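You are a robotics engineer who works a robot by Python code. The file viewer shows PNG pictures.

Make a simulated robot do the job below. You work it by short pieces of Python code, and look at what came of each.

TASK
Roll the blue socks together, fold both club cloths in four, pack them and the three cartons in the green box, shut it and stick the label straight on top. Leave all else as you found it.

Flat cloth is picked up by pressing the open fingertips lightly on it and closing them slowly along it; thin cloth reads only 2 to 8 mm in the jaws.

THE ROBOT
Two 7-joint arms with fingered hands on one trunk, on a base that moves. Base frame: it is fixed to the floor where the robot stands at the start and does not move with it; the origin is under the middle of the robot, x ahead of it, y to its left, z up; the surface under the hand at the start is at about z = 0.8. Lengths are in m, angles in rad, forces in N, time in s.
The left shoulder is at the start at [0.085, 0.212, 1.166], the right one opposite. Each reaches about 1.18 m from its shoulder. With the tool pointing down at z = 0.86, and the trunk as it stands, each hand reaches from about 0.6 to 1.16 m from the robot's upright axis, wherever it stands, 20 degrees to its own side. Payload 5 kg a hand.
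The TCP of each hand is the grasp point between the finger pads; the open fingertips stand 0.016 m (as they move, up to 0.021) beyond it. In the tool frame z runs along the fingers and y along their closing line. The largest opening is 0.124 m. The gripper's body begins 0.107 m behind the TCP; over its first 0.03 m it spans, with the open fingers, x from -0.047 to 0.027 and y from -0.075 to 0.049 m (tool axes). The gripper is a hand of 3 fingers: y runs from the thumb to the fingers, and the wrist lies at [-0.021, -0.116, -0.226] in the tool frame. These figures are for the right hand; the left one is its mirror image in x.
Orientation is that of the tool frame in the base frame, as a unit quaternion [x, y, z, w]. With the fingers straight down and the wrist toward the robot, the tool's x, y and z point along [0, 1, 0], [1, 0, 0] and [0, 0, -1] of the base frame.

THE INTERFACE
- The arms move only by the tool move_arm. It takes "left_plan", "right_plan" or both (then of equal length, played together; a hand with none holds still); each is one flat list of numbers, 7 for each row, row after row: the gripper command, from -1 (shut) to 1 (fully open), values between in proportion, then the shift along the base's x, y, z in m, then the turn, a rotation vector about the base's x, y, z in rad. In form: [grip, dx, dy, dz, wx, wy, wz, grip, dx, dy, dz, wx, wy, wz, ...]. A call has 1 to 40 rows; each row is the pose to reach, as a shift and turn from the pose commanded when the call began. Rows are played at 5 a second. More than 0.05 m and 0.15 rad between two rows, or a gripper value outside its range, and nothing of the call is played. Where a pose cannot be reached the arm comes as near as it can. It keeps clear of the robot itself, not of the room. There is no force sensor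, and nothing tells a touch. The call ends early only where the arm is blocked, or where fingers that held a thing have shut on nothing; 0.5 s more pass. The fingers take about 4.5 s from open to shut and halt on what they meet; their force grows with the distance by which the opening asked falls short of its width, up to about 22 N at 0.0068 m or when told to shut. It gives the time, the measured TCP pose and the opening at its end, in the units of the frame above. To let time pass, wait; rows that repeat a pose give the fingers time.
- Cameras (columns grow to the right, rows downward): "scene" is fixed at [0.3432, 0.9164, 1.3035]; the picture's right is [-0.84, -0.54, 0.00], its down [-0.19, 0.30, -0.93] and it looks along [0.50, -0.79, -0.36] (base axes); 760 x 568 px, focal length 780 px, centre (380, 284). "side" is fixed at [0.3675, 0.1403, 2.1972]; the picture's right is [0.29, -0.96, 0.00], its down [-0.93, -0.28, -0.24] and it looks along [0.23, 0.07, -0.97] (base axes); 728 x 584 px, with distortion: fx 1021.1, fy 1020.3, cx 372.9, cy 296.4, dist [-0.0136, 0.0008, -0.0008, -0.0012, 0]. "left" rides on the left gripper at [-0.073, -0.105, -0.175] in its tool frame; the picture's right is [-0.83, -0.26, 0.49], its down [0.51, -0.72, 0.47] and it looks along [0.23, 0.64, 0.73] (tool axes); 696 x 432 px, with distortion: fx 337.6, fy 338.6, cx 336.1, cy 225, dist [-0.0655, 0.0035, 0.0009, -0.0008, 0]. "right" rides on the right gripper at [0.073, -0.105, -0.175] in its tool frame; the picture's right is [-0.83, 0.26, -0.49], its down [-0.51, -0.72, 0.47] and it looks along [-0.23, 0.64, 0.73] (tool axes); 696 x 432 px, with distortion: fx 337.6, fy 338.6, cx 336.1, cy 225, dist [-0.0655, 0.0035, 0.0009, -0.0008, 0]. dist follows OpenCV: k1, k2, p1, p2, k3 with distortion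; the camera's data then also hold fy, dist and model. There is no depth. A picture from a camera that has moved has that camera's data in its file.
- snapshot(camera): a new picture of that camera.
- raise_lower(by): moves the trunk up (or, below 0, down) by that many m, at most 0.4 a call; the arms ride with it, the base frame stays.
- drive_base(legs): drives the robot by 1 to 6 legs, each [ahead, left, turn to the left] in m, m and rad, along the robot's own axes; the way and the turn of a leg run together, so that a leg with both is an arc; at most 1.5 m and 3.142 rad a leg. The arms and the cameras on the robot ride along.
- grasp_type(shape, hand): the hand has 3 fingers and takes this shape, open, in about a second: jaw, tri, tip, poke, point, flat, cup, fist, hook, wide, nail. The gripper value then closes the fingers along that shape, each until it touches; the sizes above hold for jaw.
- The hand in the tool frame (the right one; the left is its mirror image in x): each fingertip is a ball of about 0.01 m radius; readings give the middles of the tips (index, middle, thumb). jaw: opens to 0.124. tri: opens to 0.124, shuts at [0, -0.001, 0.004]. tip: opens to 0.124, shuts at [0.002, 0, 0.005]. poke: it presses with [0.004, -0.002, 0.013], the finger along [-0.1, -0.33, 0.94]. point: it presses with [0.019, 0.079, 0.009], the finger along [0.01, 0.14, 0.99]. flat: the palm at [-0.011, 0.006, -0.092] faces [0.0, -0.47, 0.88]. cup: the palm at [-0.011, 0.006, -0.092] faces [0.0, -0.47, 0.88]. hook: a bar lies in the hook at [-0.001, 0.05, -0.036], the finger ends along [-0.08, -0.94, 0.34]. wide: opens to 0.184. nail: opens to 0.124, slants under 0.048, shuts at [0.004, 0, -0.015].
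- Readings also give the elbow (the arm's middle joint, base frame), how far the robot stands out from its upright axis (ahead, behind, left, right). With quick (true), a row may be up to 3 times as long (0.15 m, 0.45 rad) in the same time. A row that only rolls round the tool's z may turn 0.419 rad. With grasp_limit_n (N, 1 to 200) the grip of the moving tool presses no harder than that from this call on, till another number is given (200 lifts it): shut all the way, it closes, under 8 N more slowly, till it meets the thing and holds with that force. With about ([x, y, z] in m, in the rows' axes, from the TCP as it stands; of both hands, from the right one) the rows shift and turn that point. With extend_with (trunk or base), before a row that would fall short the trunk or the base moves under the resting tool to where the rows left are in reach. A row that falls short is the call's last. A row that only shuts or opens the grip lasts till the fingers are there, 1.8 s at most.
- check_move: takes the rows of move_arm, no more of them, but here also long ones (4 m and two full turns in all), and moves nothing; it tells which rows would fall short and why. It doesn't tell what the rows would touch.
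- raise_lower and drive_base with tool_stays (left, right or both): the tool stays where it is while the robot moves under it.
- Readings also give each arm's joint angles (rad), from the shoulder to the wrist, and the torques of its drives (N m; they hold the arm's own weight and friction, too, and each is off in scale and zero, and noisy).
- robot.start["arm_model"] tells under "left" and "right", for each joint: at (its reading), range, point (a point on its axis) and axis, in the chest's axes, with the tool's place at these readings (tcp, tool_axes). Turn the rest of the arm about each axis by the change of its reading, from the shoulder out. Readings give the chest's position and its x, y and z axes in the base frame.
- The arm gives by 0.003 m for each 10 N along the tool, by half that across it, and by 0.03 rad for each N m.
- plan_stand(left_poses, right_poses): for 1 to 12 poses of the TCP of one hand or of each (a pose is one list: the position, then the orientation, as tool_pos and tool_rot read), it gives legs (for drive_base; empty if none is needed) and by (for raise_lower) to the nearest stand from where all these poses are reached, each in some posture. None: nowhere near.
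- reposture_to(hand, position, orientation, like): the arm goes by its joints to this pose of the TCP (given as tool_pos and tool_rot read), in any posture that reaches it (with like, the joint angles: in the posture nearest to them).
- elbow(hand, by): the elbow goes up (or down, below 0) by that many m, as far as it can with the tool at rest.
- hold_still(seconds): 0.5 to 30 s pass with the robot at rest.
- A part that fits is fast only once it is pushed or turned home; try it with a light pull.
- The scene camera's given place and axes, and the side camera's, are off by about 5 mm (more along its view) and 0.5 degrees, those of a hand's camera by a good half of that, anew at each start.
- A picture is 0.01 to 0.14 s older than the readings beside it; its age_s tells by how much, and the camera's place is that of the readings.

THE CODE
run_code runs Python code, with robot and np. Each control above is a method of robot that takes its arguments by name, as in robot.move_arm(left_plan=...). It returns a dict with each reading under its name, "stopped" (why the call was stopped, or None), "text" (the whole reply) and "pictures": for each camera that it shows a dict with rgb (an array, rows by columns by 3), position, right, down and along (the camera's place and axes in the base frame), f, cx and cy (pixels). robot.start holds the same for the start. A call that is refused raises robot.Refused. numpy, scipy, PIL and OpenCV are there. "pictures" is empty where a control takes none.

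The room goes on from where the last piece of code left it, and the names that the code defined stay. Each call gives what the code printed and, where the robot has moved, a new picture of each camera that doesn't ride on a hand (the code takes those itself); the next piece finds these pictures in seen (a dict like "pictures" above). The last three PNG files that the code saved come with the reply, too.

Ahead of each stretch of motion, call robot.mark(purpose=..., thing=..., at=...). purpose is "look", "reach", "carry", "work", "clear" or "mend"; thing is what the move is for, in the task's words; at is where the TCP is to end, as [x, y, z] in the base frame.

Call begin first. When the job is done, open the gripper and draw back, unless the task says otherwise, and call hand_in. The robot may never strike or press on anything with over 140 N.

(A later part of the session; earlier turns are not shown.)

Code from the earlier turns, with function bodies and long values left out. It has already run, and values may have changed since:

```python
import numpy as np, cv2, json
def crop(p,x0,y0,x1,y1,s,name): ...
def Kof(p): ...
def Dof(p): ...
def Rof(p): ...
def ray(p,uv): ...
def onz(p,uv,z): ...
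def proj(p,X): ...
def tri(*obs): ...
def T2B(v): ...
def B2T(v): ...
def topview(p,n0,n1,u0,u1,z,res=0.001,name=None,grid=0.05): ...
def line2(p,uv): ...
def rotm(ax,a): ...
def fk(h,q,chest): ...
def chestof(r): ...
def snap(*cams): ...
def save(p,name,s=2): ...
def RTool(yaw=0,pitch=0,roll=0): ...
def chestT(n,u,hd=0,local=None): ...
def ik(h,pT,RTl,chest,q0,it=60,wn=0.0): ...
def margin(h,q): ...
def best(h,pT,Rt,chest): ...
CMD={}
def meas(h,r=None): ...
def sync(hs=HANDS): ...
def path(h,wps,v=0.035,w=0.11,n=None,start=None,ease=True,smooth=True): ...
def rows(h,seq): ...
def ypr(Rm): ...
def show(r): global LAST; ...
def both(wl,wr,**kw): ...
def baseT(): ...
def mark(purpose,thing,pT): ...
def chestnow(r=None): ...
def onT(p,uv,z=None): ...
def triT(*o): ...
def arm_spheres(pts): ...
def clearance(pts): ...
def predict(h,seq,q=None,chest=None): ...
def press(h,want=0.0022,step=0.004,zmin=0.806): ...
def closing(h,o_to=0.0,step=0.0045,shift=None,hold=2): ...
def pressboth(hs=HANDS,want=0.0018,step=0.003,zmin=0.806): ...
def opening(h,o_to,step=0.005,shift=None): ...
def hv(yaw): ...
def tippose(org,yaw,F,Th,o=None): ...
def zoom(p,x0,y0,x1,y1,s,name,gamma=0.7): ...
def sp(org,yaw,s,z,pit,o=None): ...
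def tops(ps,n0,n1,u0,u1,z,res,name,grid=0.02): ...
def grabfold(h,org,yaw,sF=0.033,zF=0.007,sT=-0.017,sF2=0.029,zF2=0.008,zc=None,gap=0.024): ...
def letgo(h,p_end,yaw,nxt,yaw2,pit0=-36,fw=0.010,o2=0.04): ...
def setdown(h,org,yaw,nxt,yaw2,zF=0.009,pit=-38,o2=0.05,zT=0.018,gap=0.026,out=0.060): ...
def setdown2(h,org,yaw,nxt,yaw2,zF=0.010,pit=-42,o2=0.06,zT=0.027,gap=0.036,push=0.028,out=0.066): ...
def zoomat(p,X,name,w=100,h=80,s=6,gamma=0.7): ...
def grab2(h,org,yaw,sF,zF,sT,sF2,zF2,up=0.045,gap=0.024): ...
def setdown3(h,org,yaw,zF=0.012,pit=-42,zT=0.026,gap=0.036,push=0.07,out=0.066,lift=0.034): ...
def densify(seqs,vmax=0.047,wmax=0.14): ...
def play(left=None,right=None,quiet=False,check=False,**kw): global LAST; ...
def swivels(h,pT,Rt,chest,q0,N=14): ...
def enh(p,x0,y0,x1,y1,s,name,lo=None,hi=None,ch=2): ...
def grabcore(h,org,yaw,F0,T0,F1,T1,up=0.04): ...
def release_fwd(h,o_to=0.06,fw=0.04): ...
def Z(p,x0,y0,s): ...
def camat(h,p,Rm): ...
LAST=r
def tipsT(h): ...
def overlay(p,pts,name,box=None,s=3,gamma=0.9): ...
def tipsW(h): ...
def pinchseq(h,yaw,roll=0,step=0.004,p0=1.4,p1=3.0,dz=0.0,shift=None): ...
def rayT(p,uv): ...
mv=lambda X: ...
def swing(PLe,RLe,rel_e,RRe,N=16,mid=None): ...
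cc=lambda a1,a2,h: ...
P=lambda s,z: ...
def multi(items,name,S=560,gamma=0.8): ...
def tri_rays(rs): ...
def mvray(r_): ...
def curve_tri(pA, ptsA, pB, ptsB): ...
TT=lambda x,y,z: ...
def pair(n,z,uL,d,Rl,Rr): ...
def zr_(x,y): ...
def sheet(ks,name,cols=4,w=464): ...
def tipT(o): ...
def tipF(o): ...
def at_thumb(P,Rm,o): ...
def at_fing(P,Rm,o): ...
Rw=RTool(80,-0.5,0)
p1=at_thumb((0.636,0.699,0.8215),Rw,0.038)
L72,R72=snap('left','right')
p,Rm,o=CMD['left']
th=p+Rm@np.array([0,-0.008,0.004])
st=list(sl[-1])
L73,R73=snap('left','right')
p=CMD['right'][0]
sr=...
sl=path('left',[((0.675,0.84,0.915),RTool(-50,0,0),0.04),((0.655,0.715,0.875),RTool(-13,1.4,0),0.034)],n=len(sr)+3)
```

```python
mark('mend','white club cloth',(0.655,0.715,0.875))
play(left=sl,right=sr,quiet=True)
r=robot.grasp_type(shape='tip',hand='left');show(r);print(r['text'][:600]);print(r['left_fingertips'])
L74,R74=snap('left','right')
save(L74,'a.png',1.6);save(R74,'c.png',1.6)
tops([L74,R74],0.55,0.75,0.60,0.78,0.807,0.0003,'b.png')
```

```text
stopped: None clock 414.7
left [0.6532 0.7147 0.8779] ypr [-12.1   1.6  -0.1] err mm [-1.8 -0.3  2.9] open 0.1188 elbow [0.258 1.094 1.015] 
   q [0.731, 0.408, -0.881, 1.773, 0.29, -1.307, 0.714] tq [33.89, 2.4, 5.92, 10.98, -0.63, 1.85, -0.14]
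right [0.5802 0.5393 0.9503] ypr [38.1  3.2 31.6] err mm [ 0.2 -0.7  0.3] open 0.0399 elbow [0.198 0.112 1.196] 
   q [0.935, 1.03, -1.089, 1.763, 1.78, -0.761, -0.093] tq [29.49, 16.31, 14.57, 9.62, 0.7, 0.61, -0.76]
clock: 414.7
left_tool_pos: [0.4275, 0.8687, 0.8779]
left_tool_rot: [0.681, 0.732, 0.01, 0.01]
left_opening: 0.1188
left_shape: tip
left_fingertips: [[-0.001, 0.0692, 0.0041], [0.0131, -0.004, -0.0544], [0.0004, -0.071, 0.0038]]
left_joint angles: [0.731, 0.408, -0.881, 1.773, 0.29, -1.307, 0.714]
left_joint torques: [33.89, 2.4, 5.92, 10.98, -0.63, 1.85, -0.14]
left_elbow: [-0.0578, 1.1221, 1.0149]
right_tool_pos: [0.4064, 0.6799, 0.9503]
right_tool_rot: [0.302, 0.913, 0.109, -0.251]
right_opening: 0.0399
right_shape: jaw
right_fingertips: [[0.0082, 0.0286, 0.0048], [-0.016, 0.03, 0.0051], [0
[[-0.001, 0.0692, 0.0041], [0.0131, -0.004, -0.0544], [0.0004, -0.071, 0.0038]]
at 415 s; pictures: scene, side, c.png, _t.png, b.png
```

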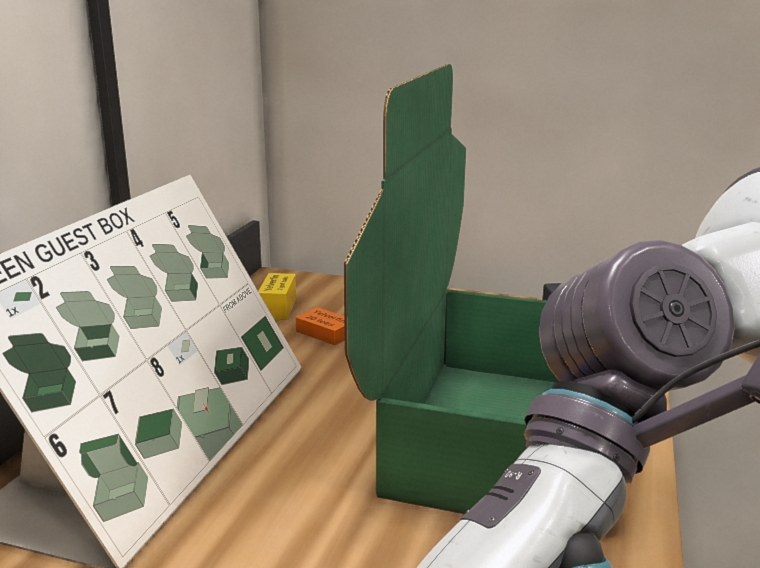

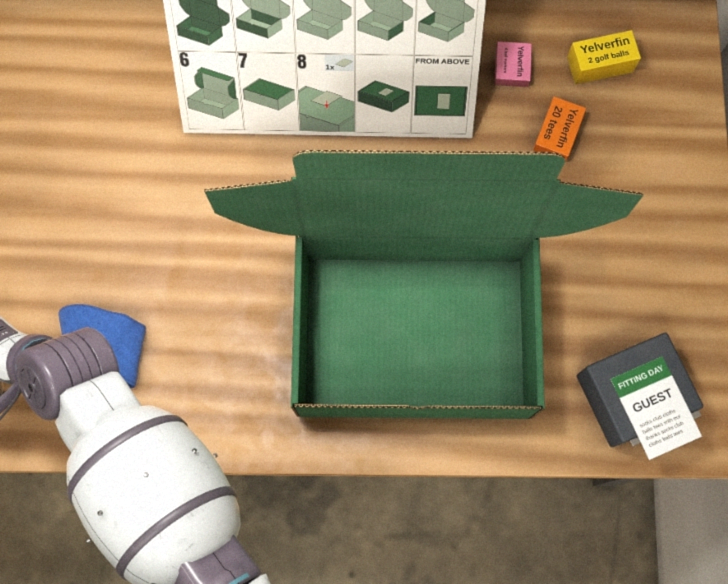

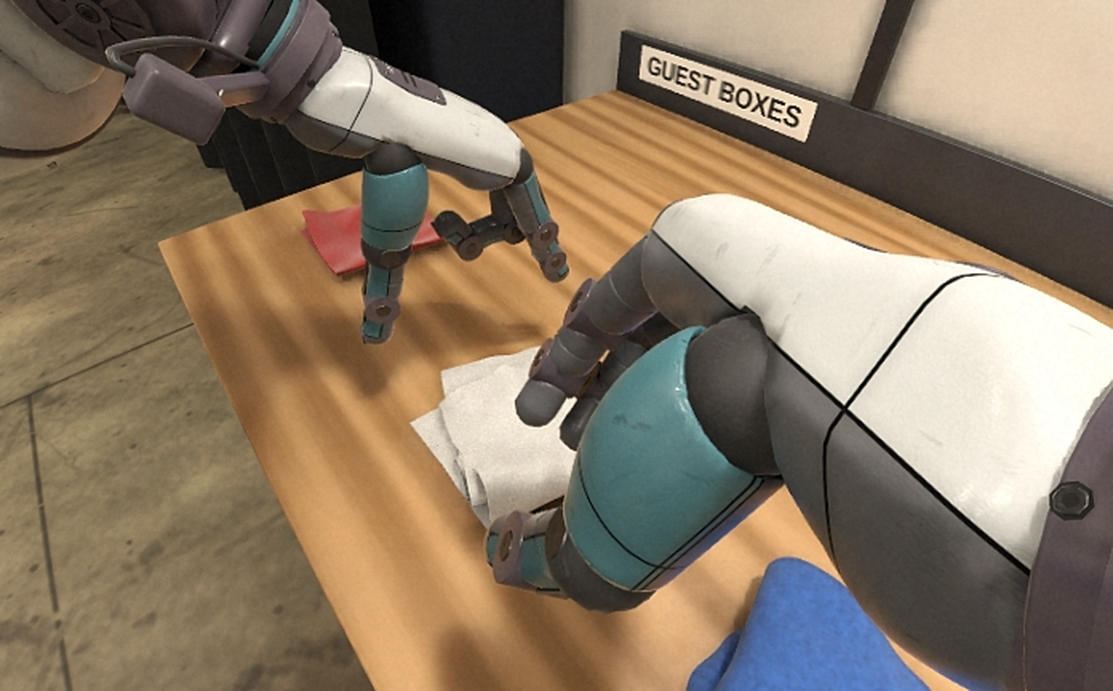

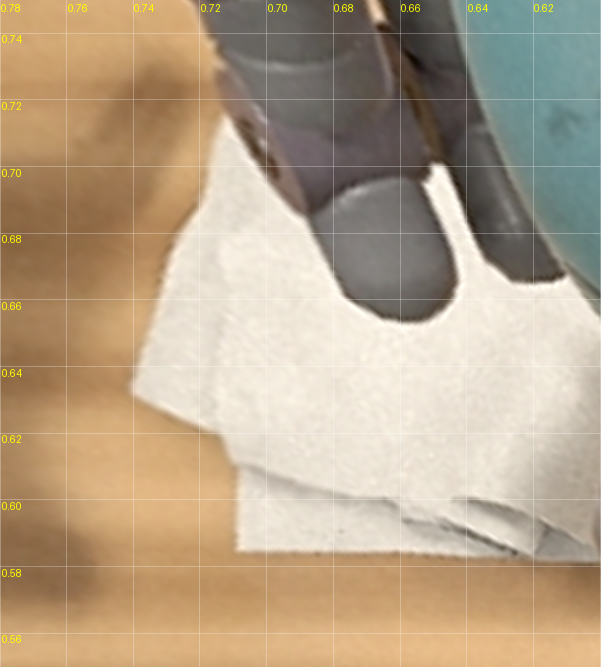

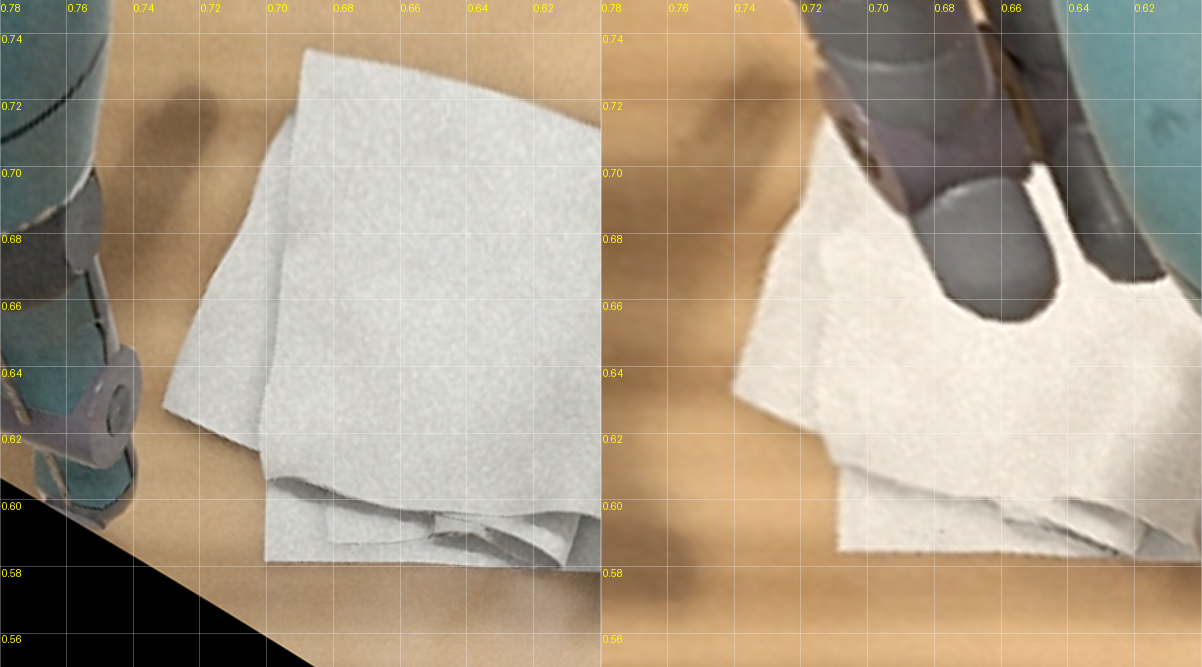

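```python
sync(['left']);CMD['left'][2]=0.029
Rl=RTool(-15,0.5,0);G=np.array([0.6545,0.7095,0.8165])
mark('mend','white club cloth',G)
play(left=path('left',[(G+[0,0,0.03],Rl,0.029),(G+[0,0,0.012],Rl,0.029)],n=9),quiet=True)
print(LAST['left_opening'],LAST['left_fingertips'])
if LAST['left_opening']>0.034:
    play(left=[tuple(CMD['left'])]*2,quiet=True);print(LAST['left_opening'],LAST['left_fingertips'])
print(np.round(tipsW('left'),4))
L75,R75=snap('left','right')
tp=tipsW('left')
overlay(L75,[[t[0],t[1],0.806] for t in (tp[0],tp[2])],'a.png',(260,200,520,432),4)
```

```text
0.0534 [[-0.0014, 0.024, 0.0043], [0.0135, -0.0042, -0.0562], [-0.0002, -0.0504, 0.0041]]
0.0306 [[-0.0024, 0.0227, 0.004], [0.0131, -0.0035, -0.0566], [-0.0005, -0.0252, 0.0029]]
[[0.6766 0.7015 0.8243]
 [0.6546 0.7232 0.8846]
 [0.6309 0.7158 0.8248]]
at 418 s; pictures: scene, side, a.png
```

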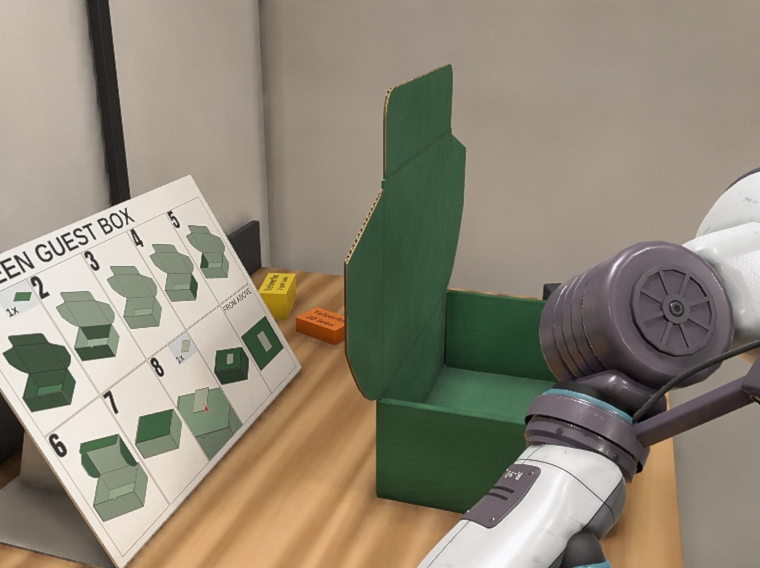

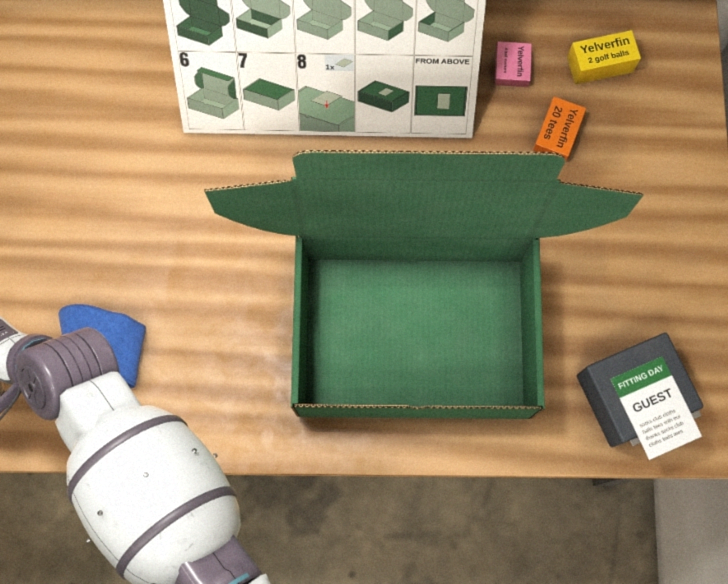

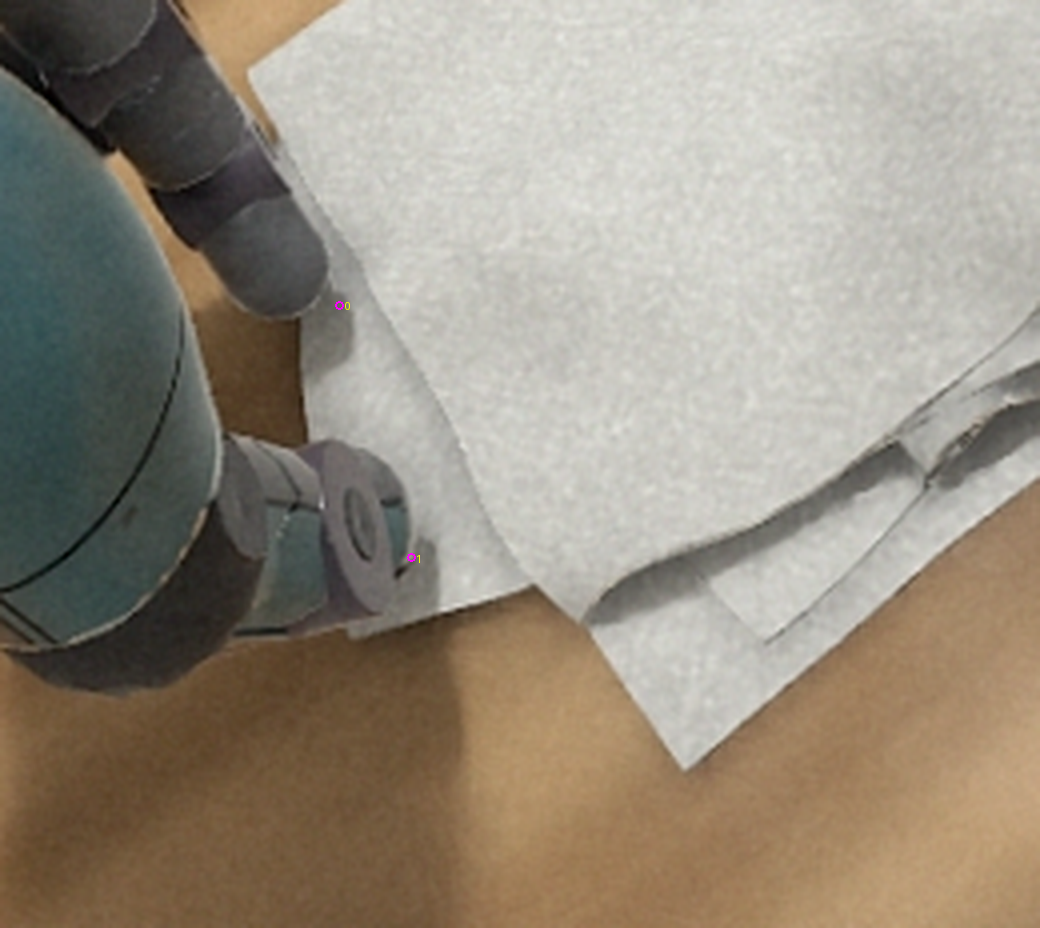

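```python
play(left=path('left',[(G-[0,0,0.001],Rl,0.029)],n=3),quiet=True)
press('left',want=0.0035,step=0.003,zmin=0.806)
play(left=pinchseq('left',-15,0,step=0.004,p0=0.5,p1=1.0))
print(LAST['left_fingertips'])
L76,R76=snap('left','right')
multi([(L76,(260,200,520,432)),(R76,(230,130,400,300))],'a.png',S=800,gamma=1.0)
```

```text
left z cmd 0.8125 meas 0.8158 tq 27.75
stopped: None clock 421.3
left [0.6553 0.7096 0.8138] ypr [-15.1   0.9   0.2] err mm [0.8 0.1 1.3] open 0.0123 elbow [0.248 1.087 1.005] 
   q [0.703, 0.396, -0.922, 1.663, 0.281, -1.175, 0.674] tq [29.4, 3.53, 5.74, 9.8, -0.5, 1.2, -0.17]
right [0.5797 0.5393 0.9505] ypr [38.1  3.2 31.6] err mm [-0.3 -0.7  0.5] open 0.0399 elbow [0.198 0.112 1.196] 
   q [0.935, 1.03, -1.089, 1.763, 1.78, -0.761, -0.093] tq [28.89, 16.22, 14.12, 10.1, 0.73, 0.6, -0.69]
[[-0.005, 0.0091, 0.0034], [0.0127, -0.0035, -0.0712], [0.0001, -0.009, 0.0009]]
at 421 s; pictures: scene, side, a.png
```

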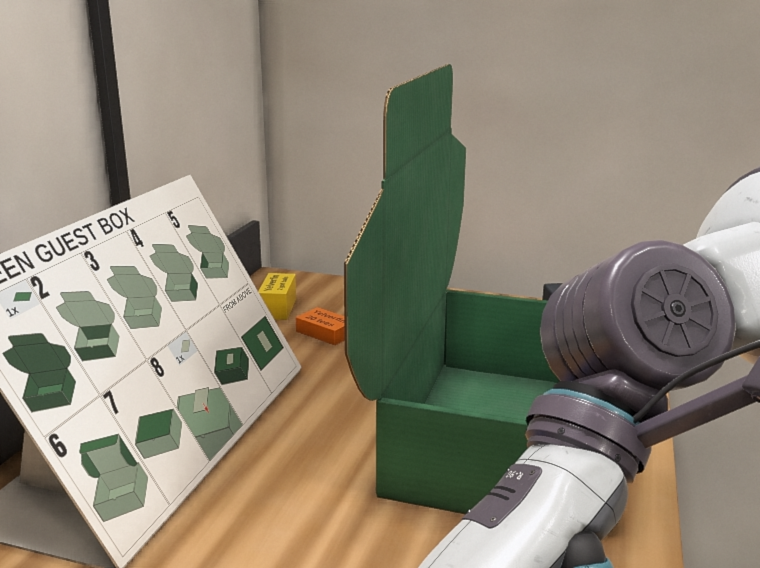

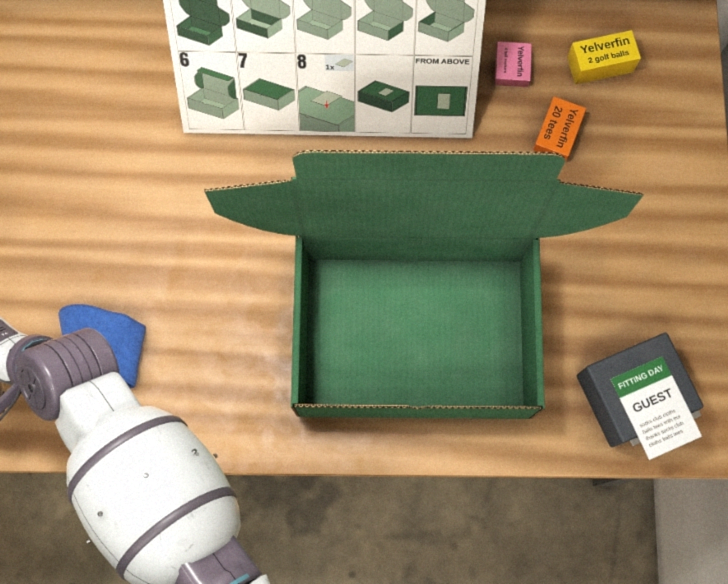

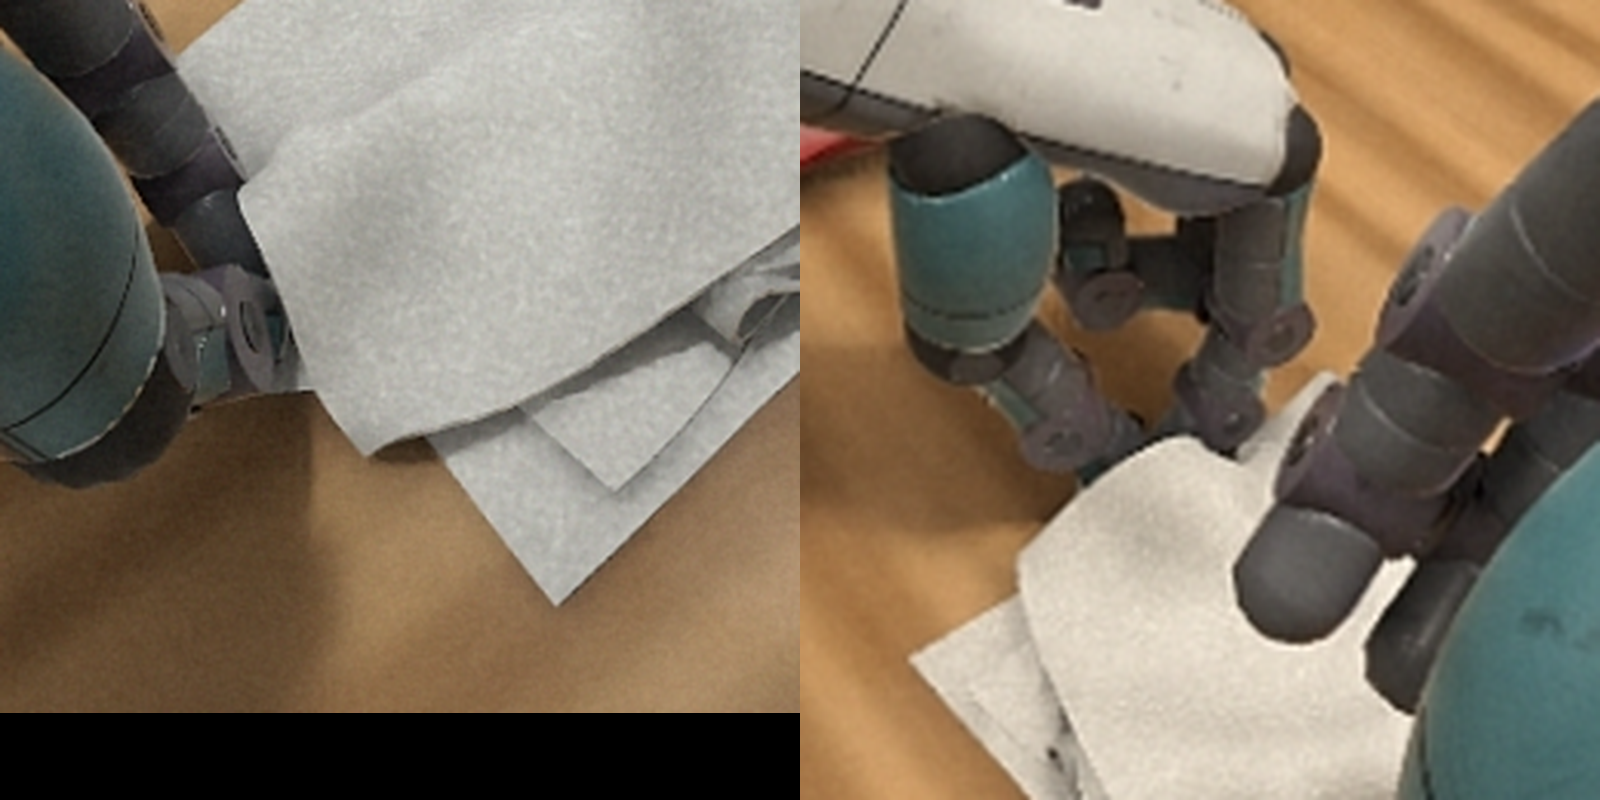

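```python
mark('mend','white club cloth',(0.635,0.77,0.95))
play(left=path('left',[((0.654,0.713,0.84),None,None),((0.64,0.765,0.93),RTool(-20,5,0),None)],v=0.02))
print(LAST['left_fingertips'])
L77,R77=snap('left','right')
save(L77,'a.png',1.6);save(R77,'b.png',1.6)
```

```text
STOP clock: 422.8
left_tool_pos: [0.4163, 0.8897, 0.8964]
left_tool_rot: [0.72, 0.693, 0.023, 0.019]
left_opening: 0.0
left_shape: tip
left_fingertips: [[-0.0041, 0.0044, 0.0041], [0.0125, -0.004, -0.0601], [-0.0001, -0.0101, 0.0036]]
left_joint angles: [0.74, 0.49, -0.88, 1.833, 0.377, -1.241, 0.623]
left_joint torques: [31.96, 4.63, 6.6, 10.2, -0.6, 1.83, -0.24]
left_elbow: [-0.073, 1.1558, 1.0298]
right_tool_pos: [0.4059, 0.6801, 0.951]
right_tool_rot: [0.302, 0.913, 0.109, -0.251]
right_opening: 0.0399
right_shape: jaw
right_fingertips: [[0.0082, 0.0286, 0.0048], [-0.016, 0.03, 0.0051], [0.0002, -0.03, 0.0033]]
right_joint angles: [0.935, 1.03, -1.089, 1.761, 1.78, -0.761, -0.093]
right_joint torques: [28.88, 15.66, 14.14, 9.7, 0.67, 0.49, -0.67]
right_elbow: [0.1592, 0.163, 1.196]
left joints allow a turn about the tool's z of: [3.665, -1.92]
trunk travel left (down, up): [-0.559, 0.004]
robot x, y, heading: [-0.221, 0.6781, 0.285]
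stands out: [0.72, 0.26, 0.51, 0.7]
chest position: [-0.2311, 0.6795, 1.378]
chest axes: [[0.9504, 0.2795, -0.1362], [-0.2822, 0.9594, -0.0003], [0.1306, 0.0387, 0.9907]]
stopped in row 6 (left hand): the held thing left the tool; the commanded pose is now the measured one
stopped: stopped in row 6 (left hand): the held thing left the tool; the commanded pose is now the measured one clock 422.8
left [0.6483 0.738  0.8964] ypr [-18.4   3.4   0.4] err mm [  8.3 -27.  -33.6] open 0.0 elbow [0.253 1.13  1.03 ] 
   q [0.74, 0.49, -0.88, 1.833, 0.377, -1.241, 0.623] tq [31.96, 4.63, 6.6, 10.2, -0.6, 1.83, -0.24]
right [0.5798 0.5396 0.951 ] ypr [38.1  3.2 31.6] err mm [-0.2 -0.4  1. ] open 0.0399 elbow [0.198 0.112 1.196] 
   q [0.935, 1.03, -1.089, 1.761, 1.78, -0.761, -0.093] tq [28.88, 15.66, 14.14, 9.7, 0.67, 0.49, -0.67]
[[-0.0041, 0.0044, 0.0041], [0.0125, -0.004, -0.0601], [-0.0001, -0.0101, 0.0036]]
at 423 s; pictures: scene, side, a.png, b.png
```

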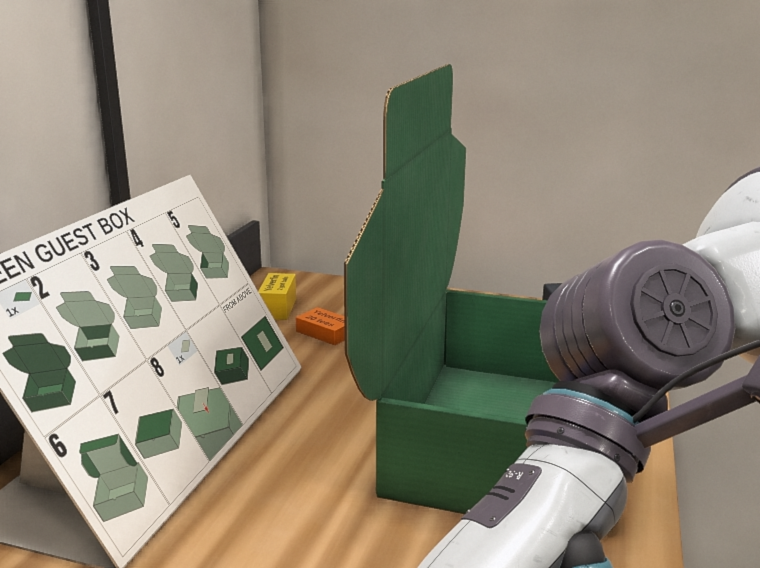

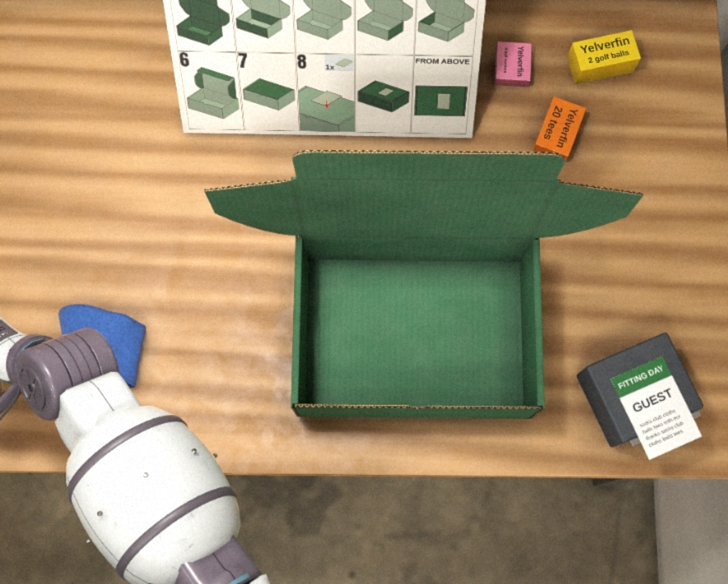

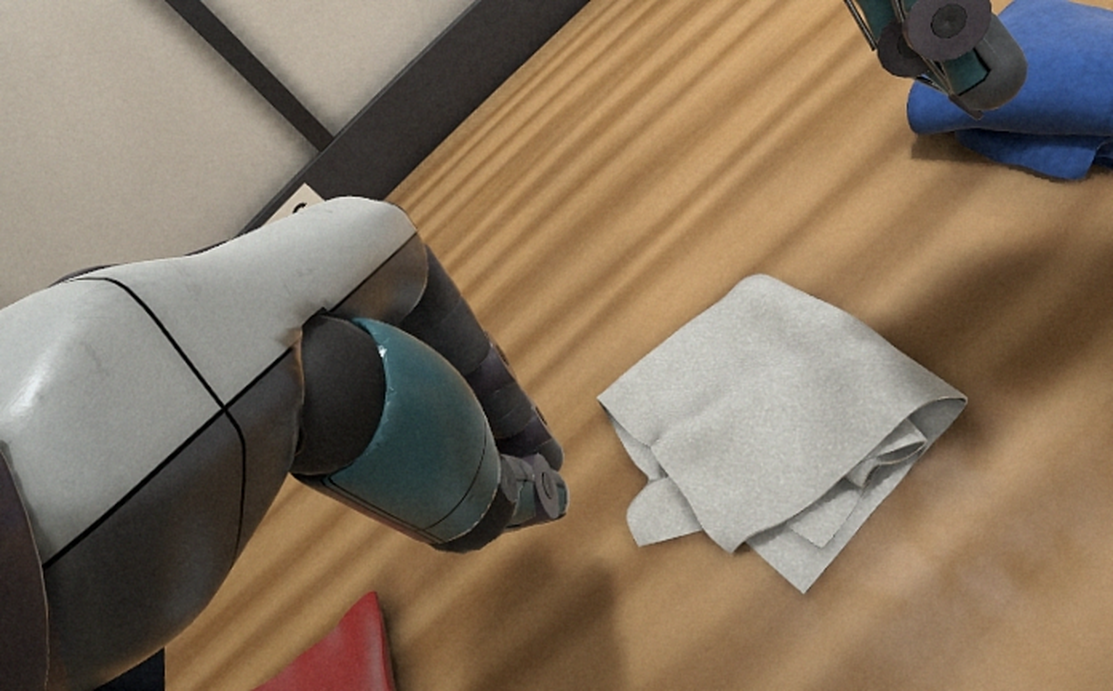

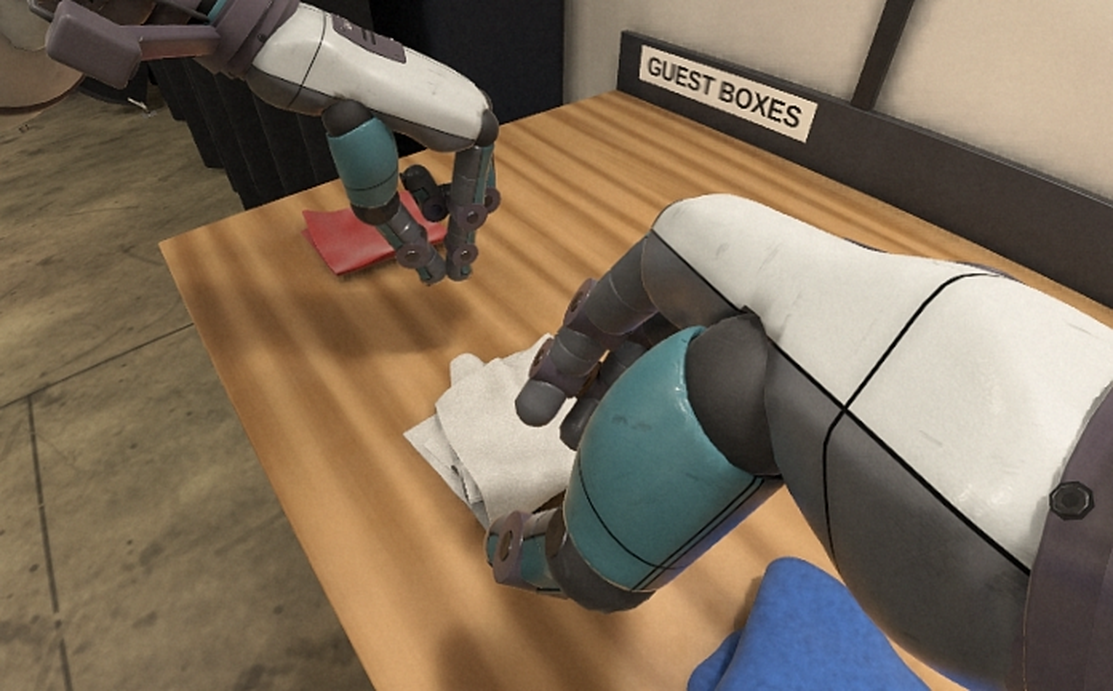

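```python
sync(['left']);CMD['left'][2]=0.0
multi([(L77,(360,220,520,380)),(R77,(240,190,350,300))],'a.png',S=800,gamma=1.2)
tops([L77,R77],0.55,0.75,0.60,0.78,0.807,0.0003,'b.png')
```

```text
at 423 s; pictures: a.png, _t.png, b.png
```

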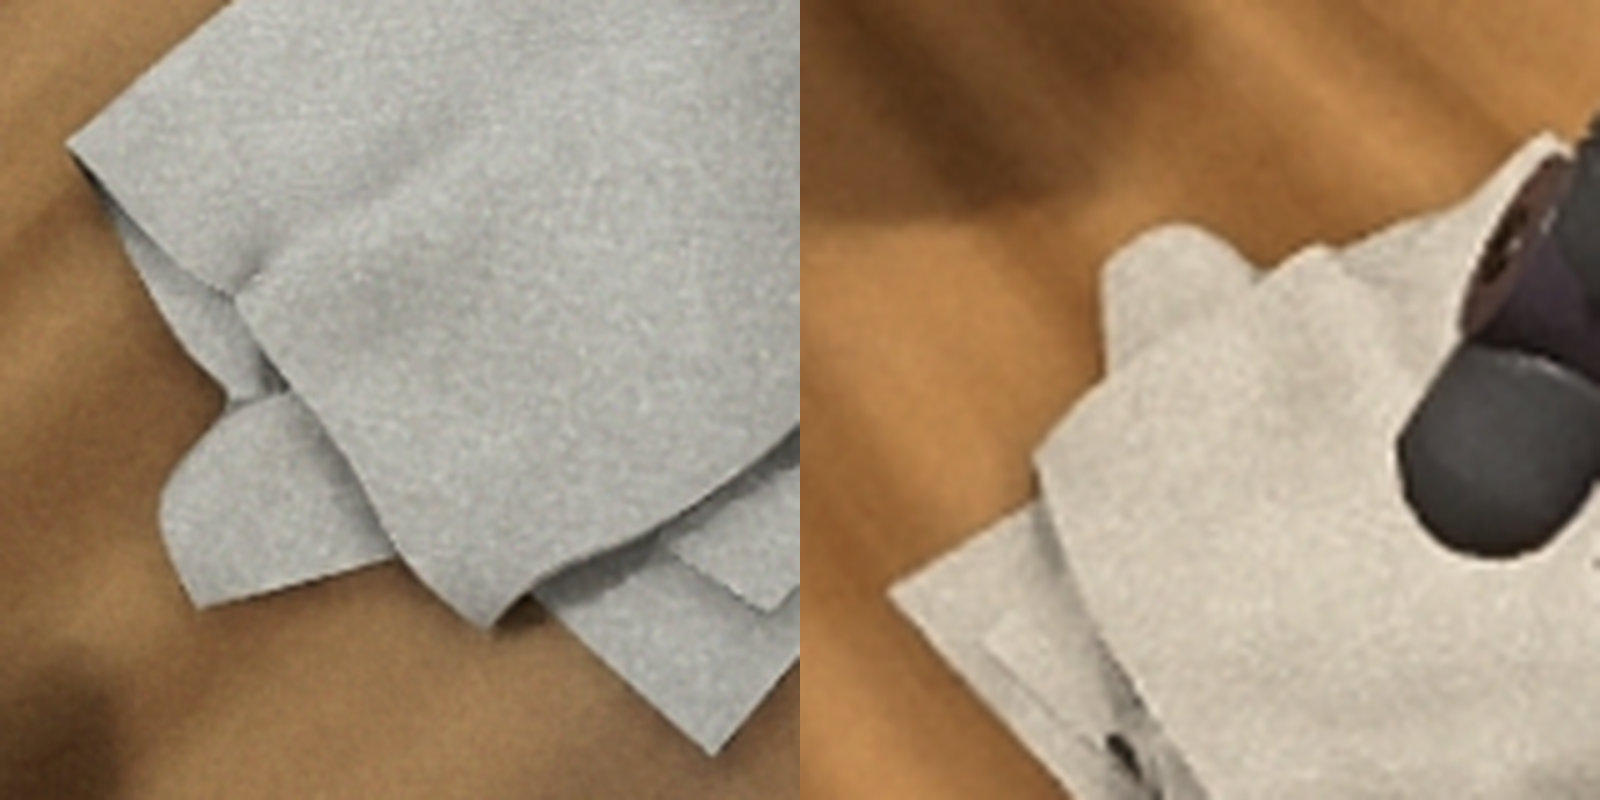

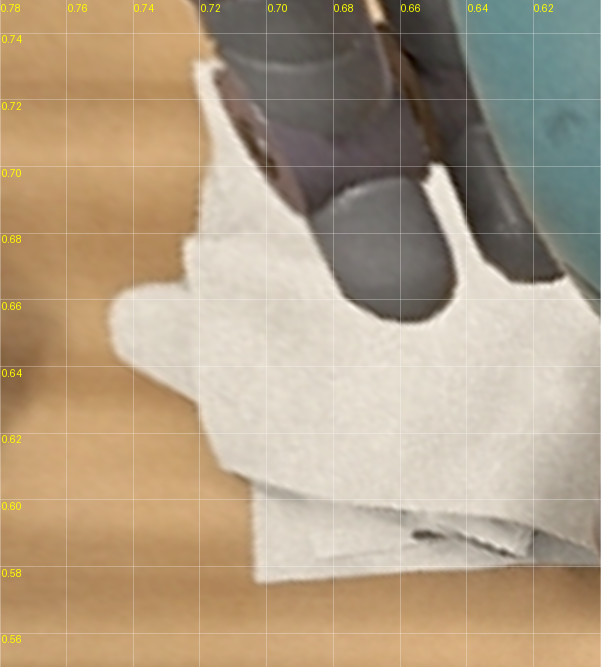

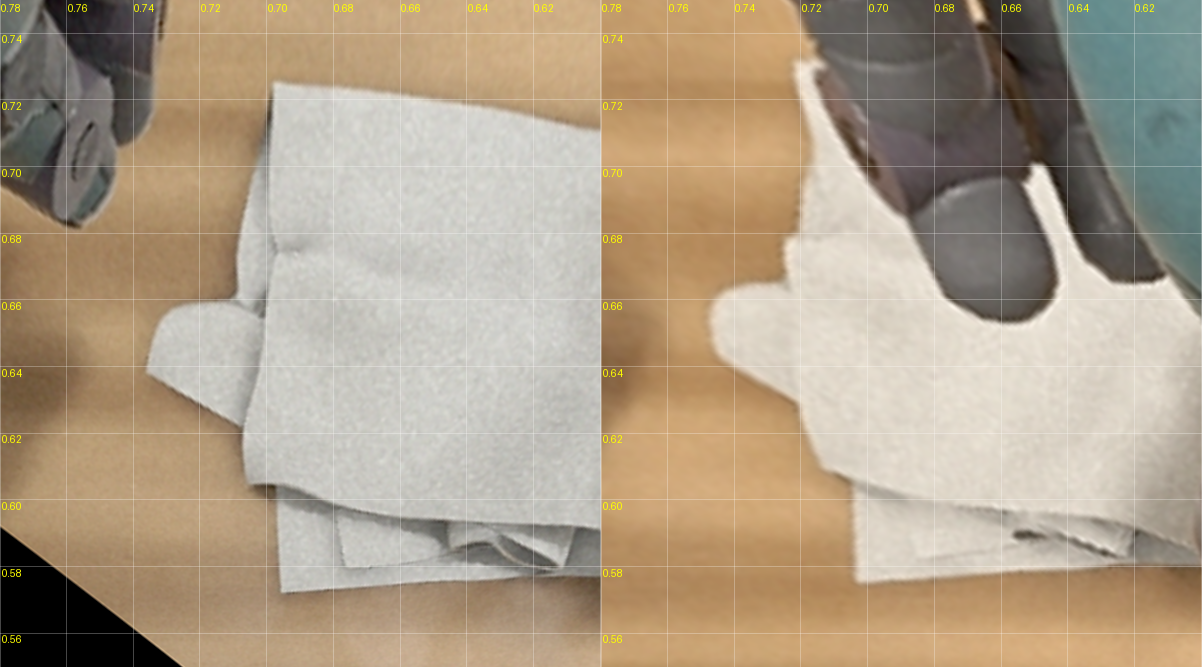

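```python
r=robot.grasp_type(shape='jaw',hand='left');LAST=r
Rl=RTool(-11,1.4,0);G=np.array([0.654,0.716,0.8165])
mark('mend','white club cloth',G)
play(left=path('left',[((0.652,0.722,0.865),Rl,0.05),(G+[0,0,0.018],Rl,0.05)],n=12),quiet=True)
print(LAST['left_opening'],np.round(tipsW('left'),4))
L78,R78=snap('left','right')
tp=tipsW('left')
overlay(L78,[[t[0],t[1],0.806] for t in tp],'a.png',(260,200,520,432),4)
```

```text
0.0495 [[0.6878 0.7008 0.8305]
 [0.6907 0.7229 0.8305]
 [0.619  0.7227 0.8298]]
at 428 s; pictures: scene, side, a.png
```

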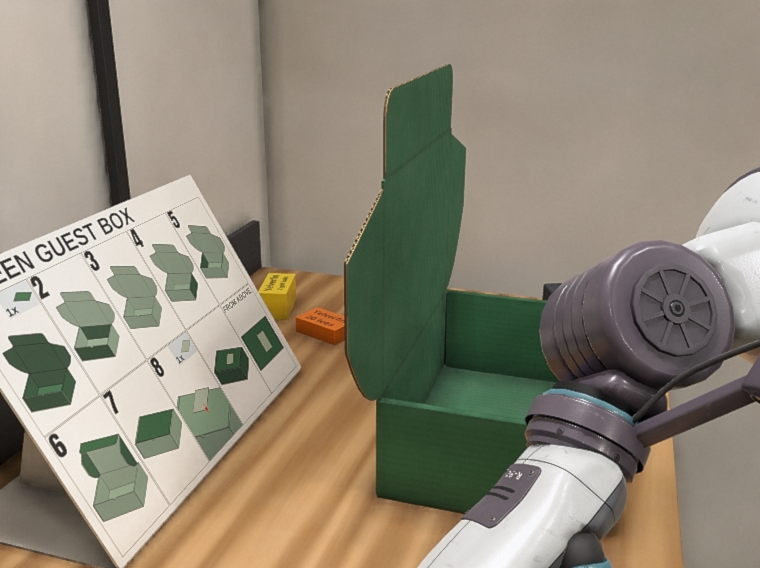

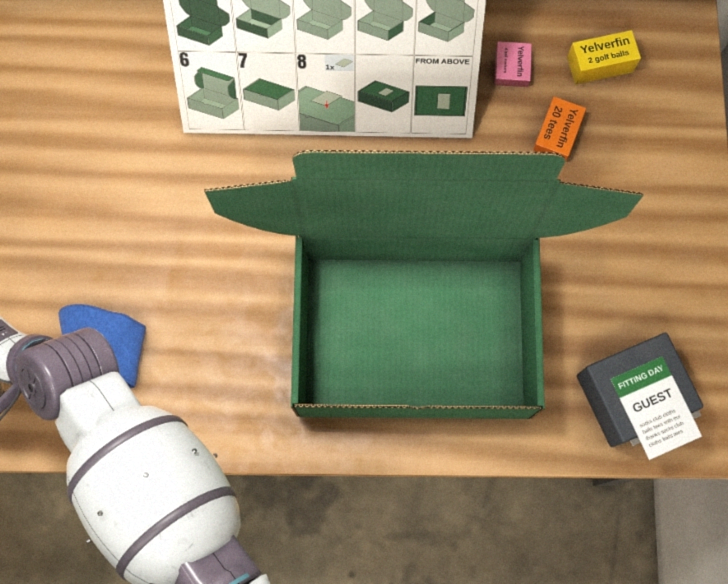

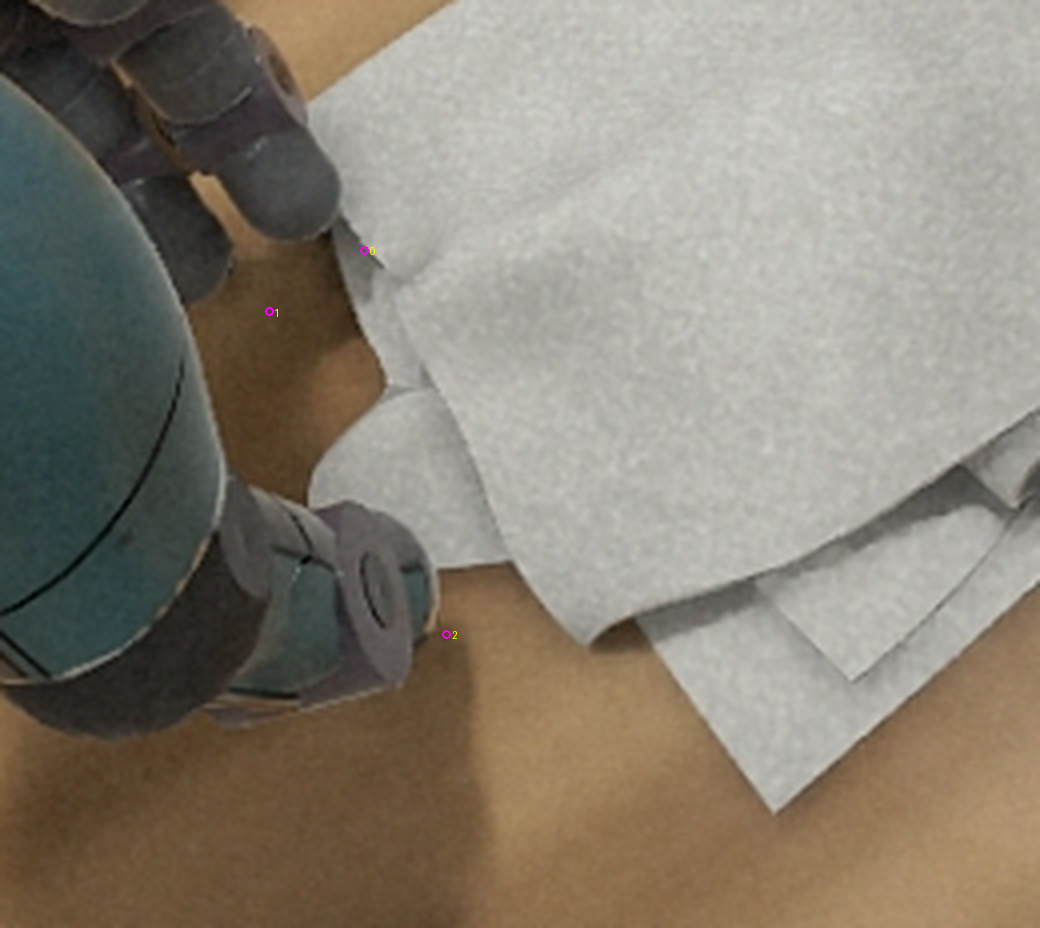

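```python
play(left=path('left',[(G-[0,0,0.0025],Rl,0.05)],n=4),quiet=True)
press('left',want=0.0035,step=0.003,zmin=0.806)
play(left=pinchseq('left',-11,0,step=0.004,p0=1.4,p1=2.0,dz=-0.001))
print(LAST['left_fingertips'])
L79,R79=snap('left','right')
multi([(L79,(260,200,520,432)),(R79,(230,130,400,300))],'a.png',S=800,gamma=1.0)
```

```text
stopped: None clock 432.3
left [0.6546 0.7154 0.8158] ypr [-11.    2.   -0.2] err mm [ 0.6 -0.6  2.8] open 0.0084 elbow [0.239 1.086 0.998] 
   q [0.675, 0.391, -0.899, 1.682, 0.22, -1.196, 0.738] tq [27.56, 3.84, 5.22, 9.57, -0.48, 1.05, -0.26]
right [0.5796 0.5393 0.9507] ypr [38.1  3.2 31.6] err mm [-0.4 -0.7  0.7] open 0.0399 elbow [0.198 0.112 1.196] 
   q [0.935, 1.03, -1.091, 1.761, 1.78, -0.761, -0.093] tq [28.69, 16.12, 14.9, 9.76, 0.74, 0.58, -0.76]
[[-0.0082, 0.0101, 0.0034], [0.015, 0.0102, 0.0012], [-0.0001, -0.0018, -0.0015]]
at 432 s; pictures: scene, side, a.png
```

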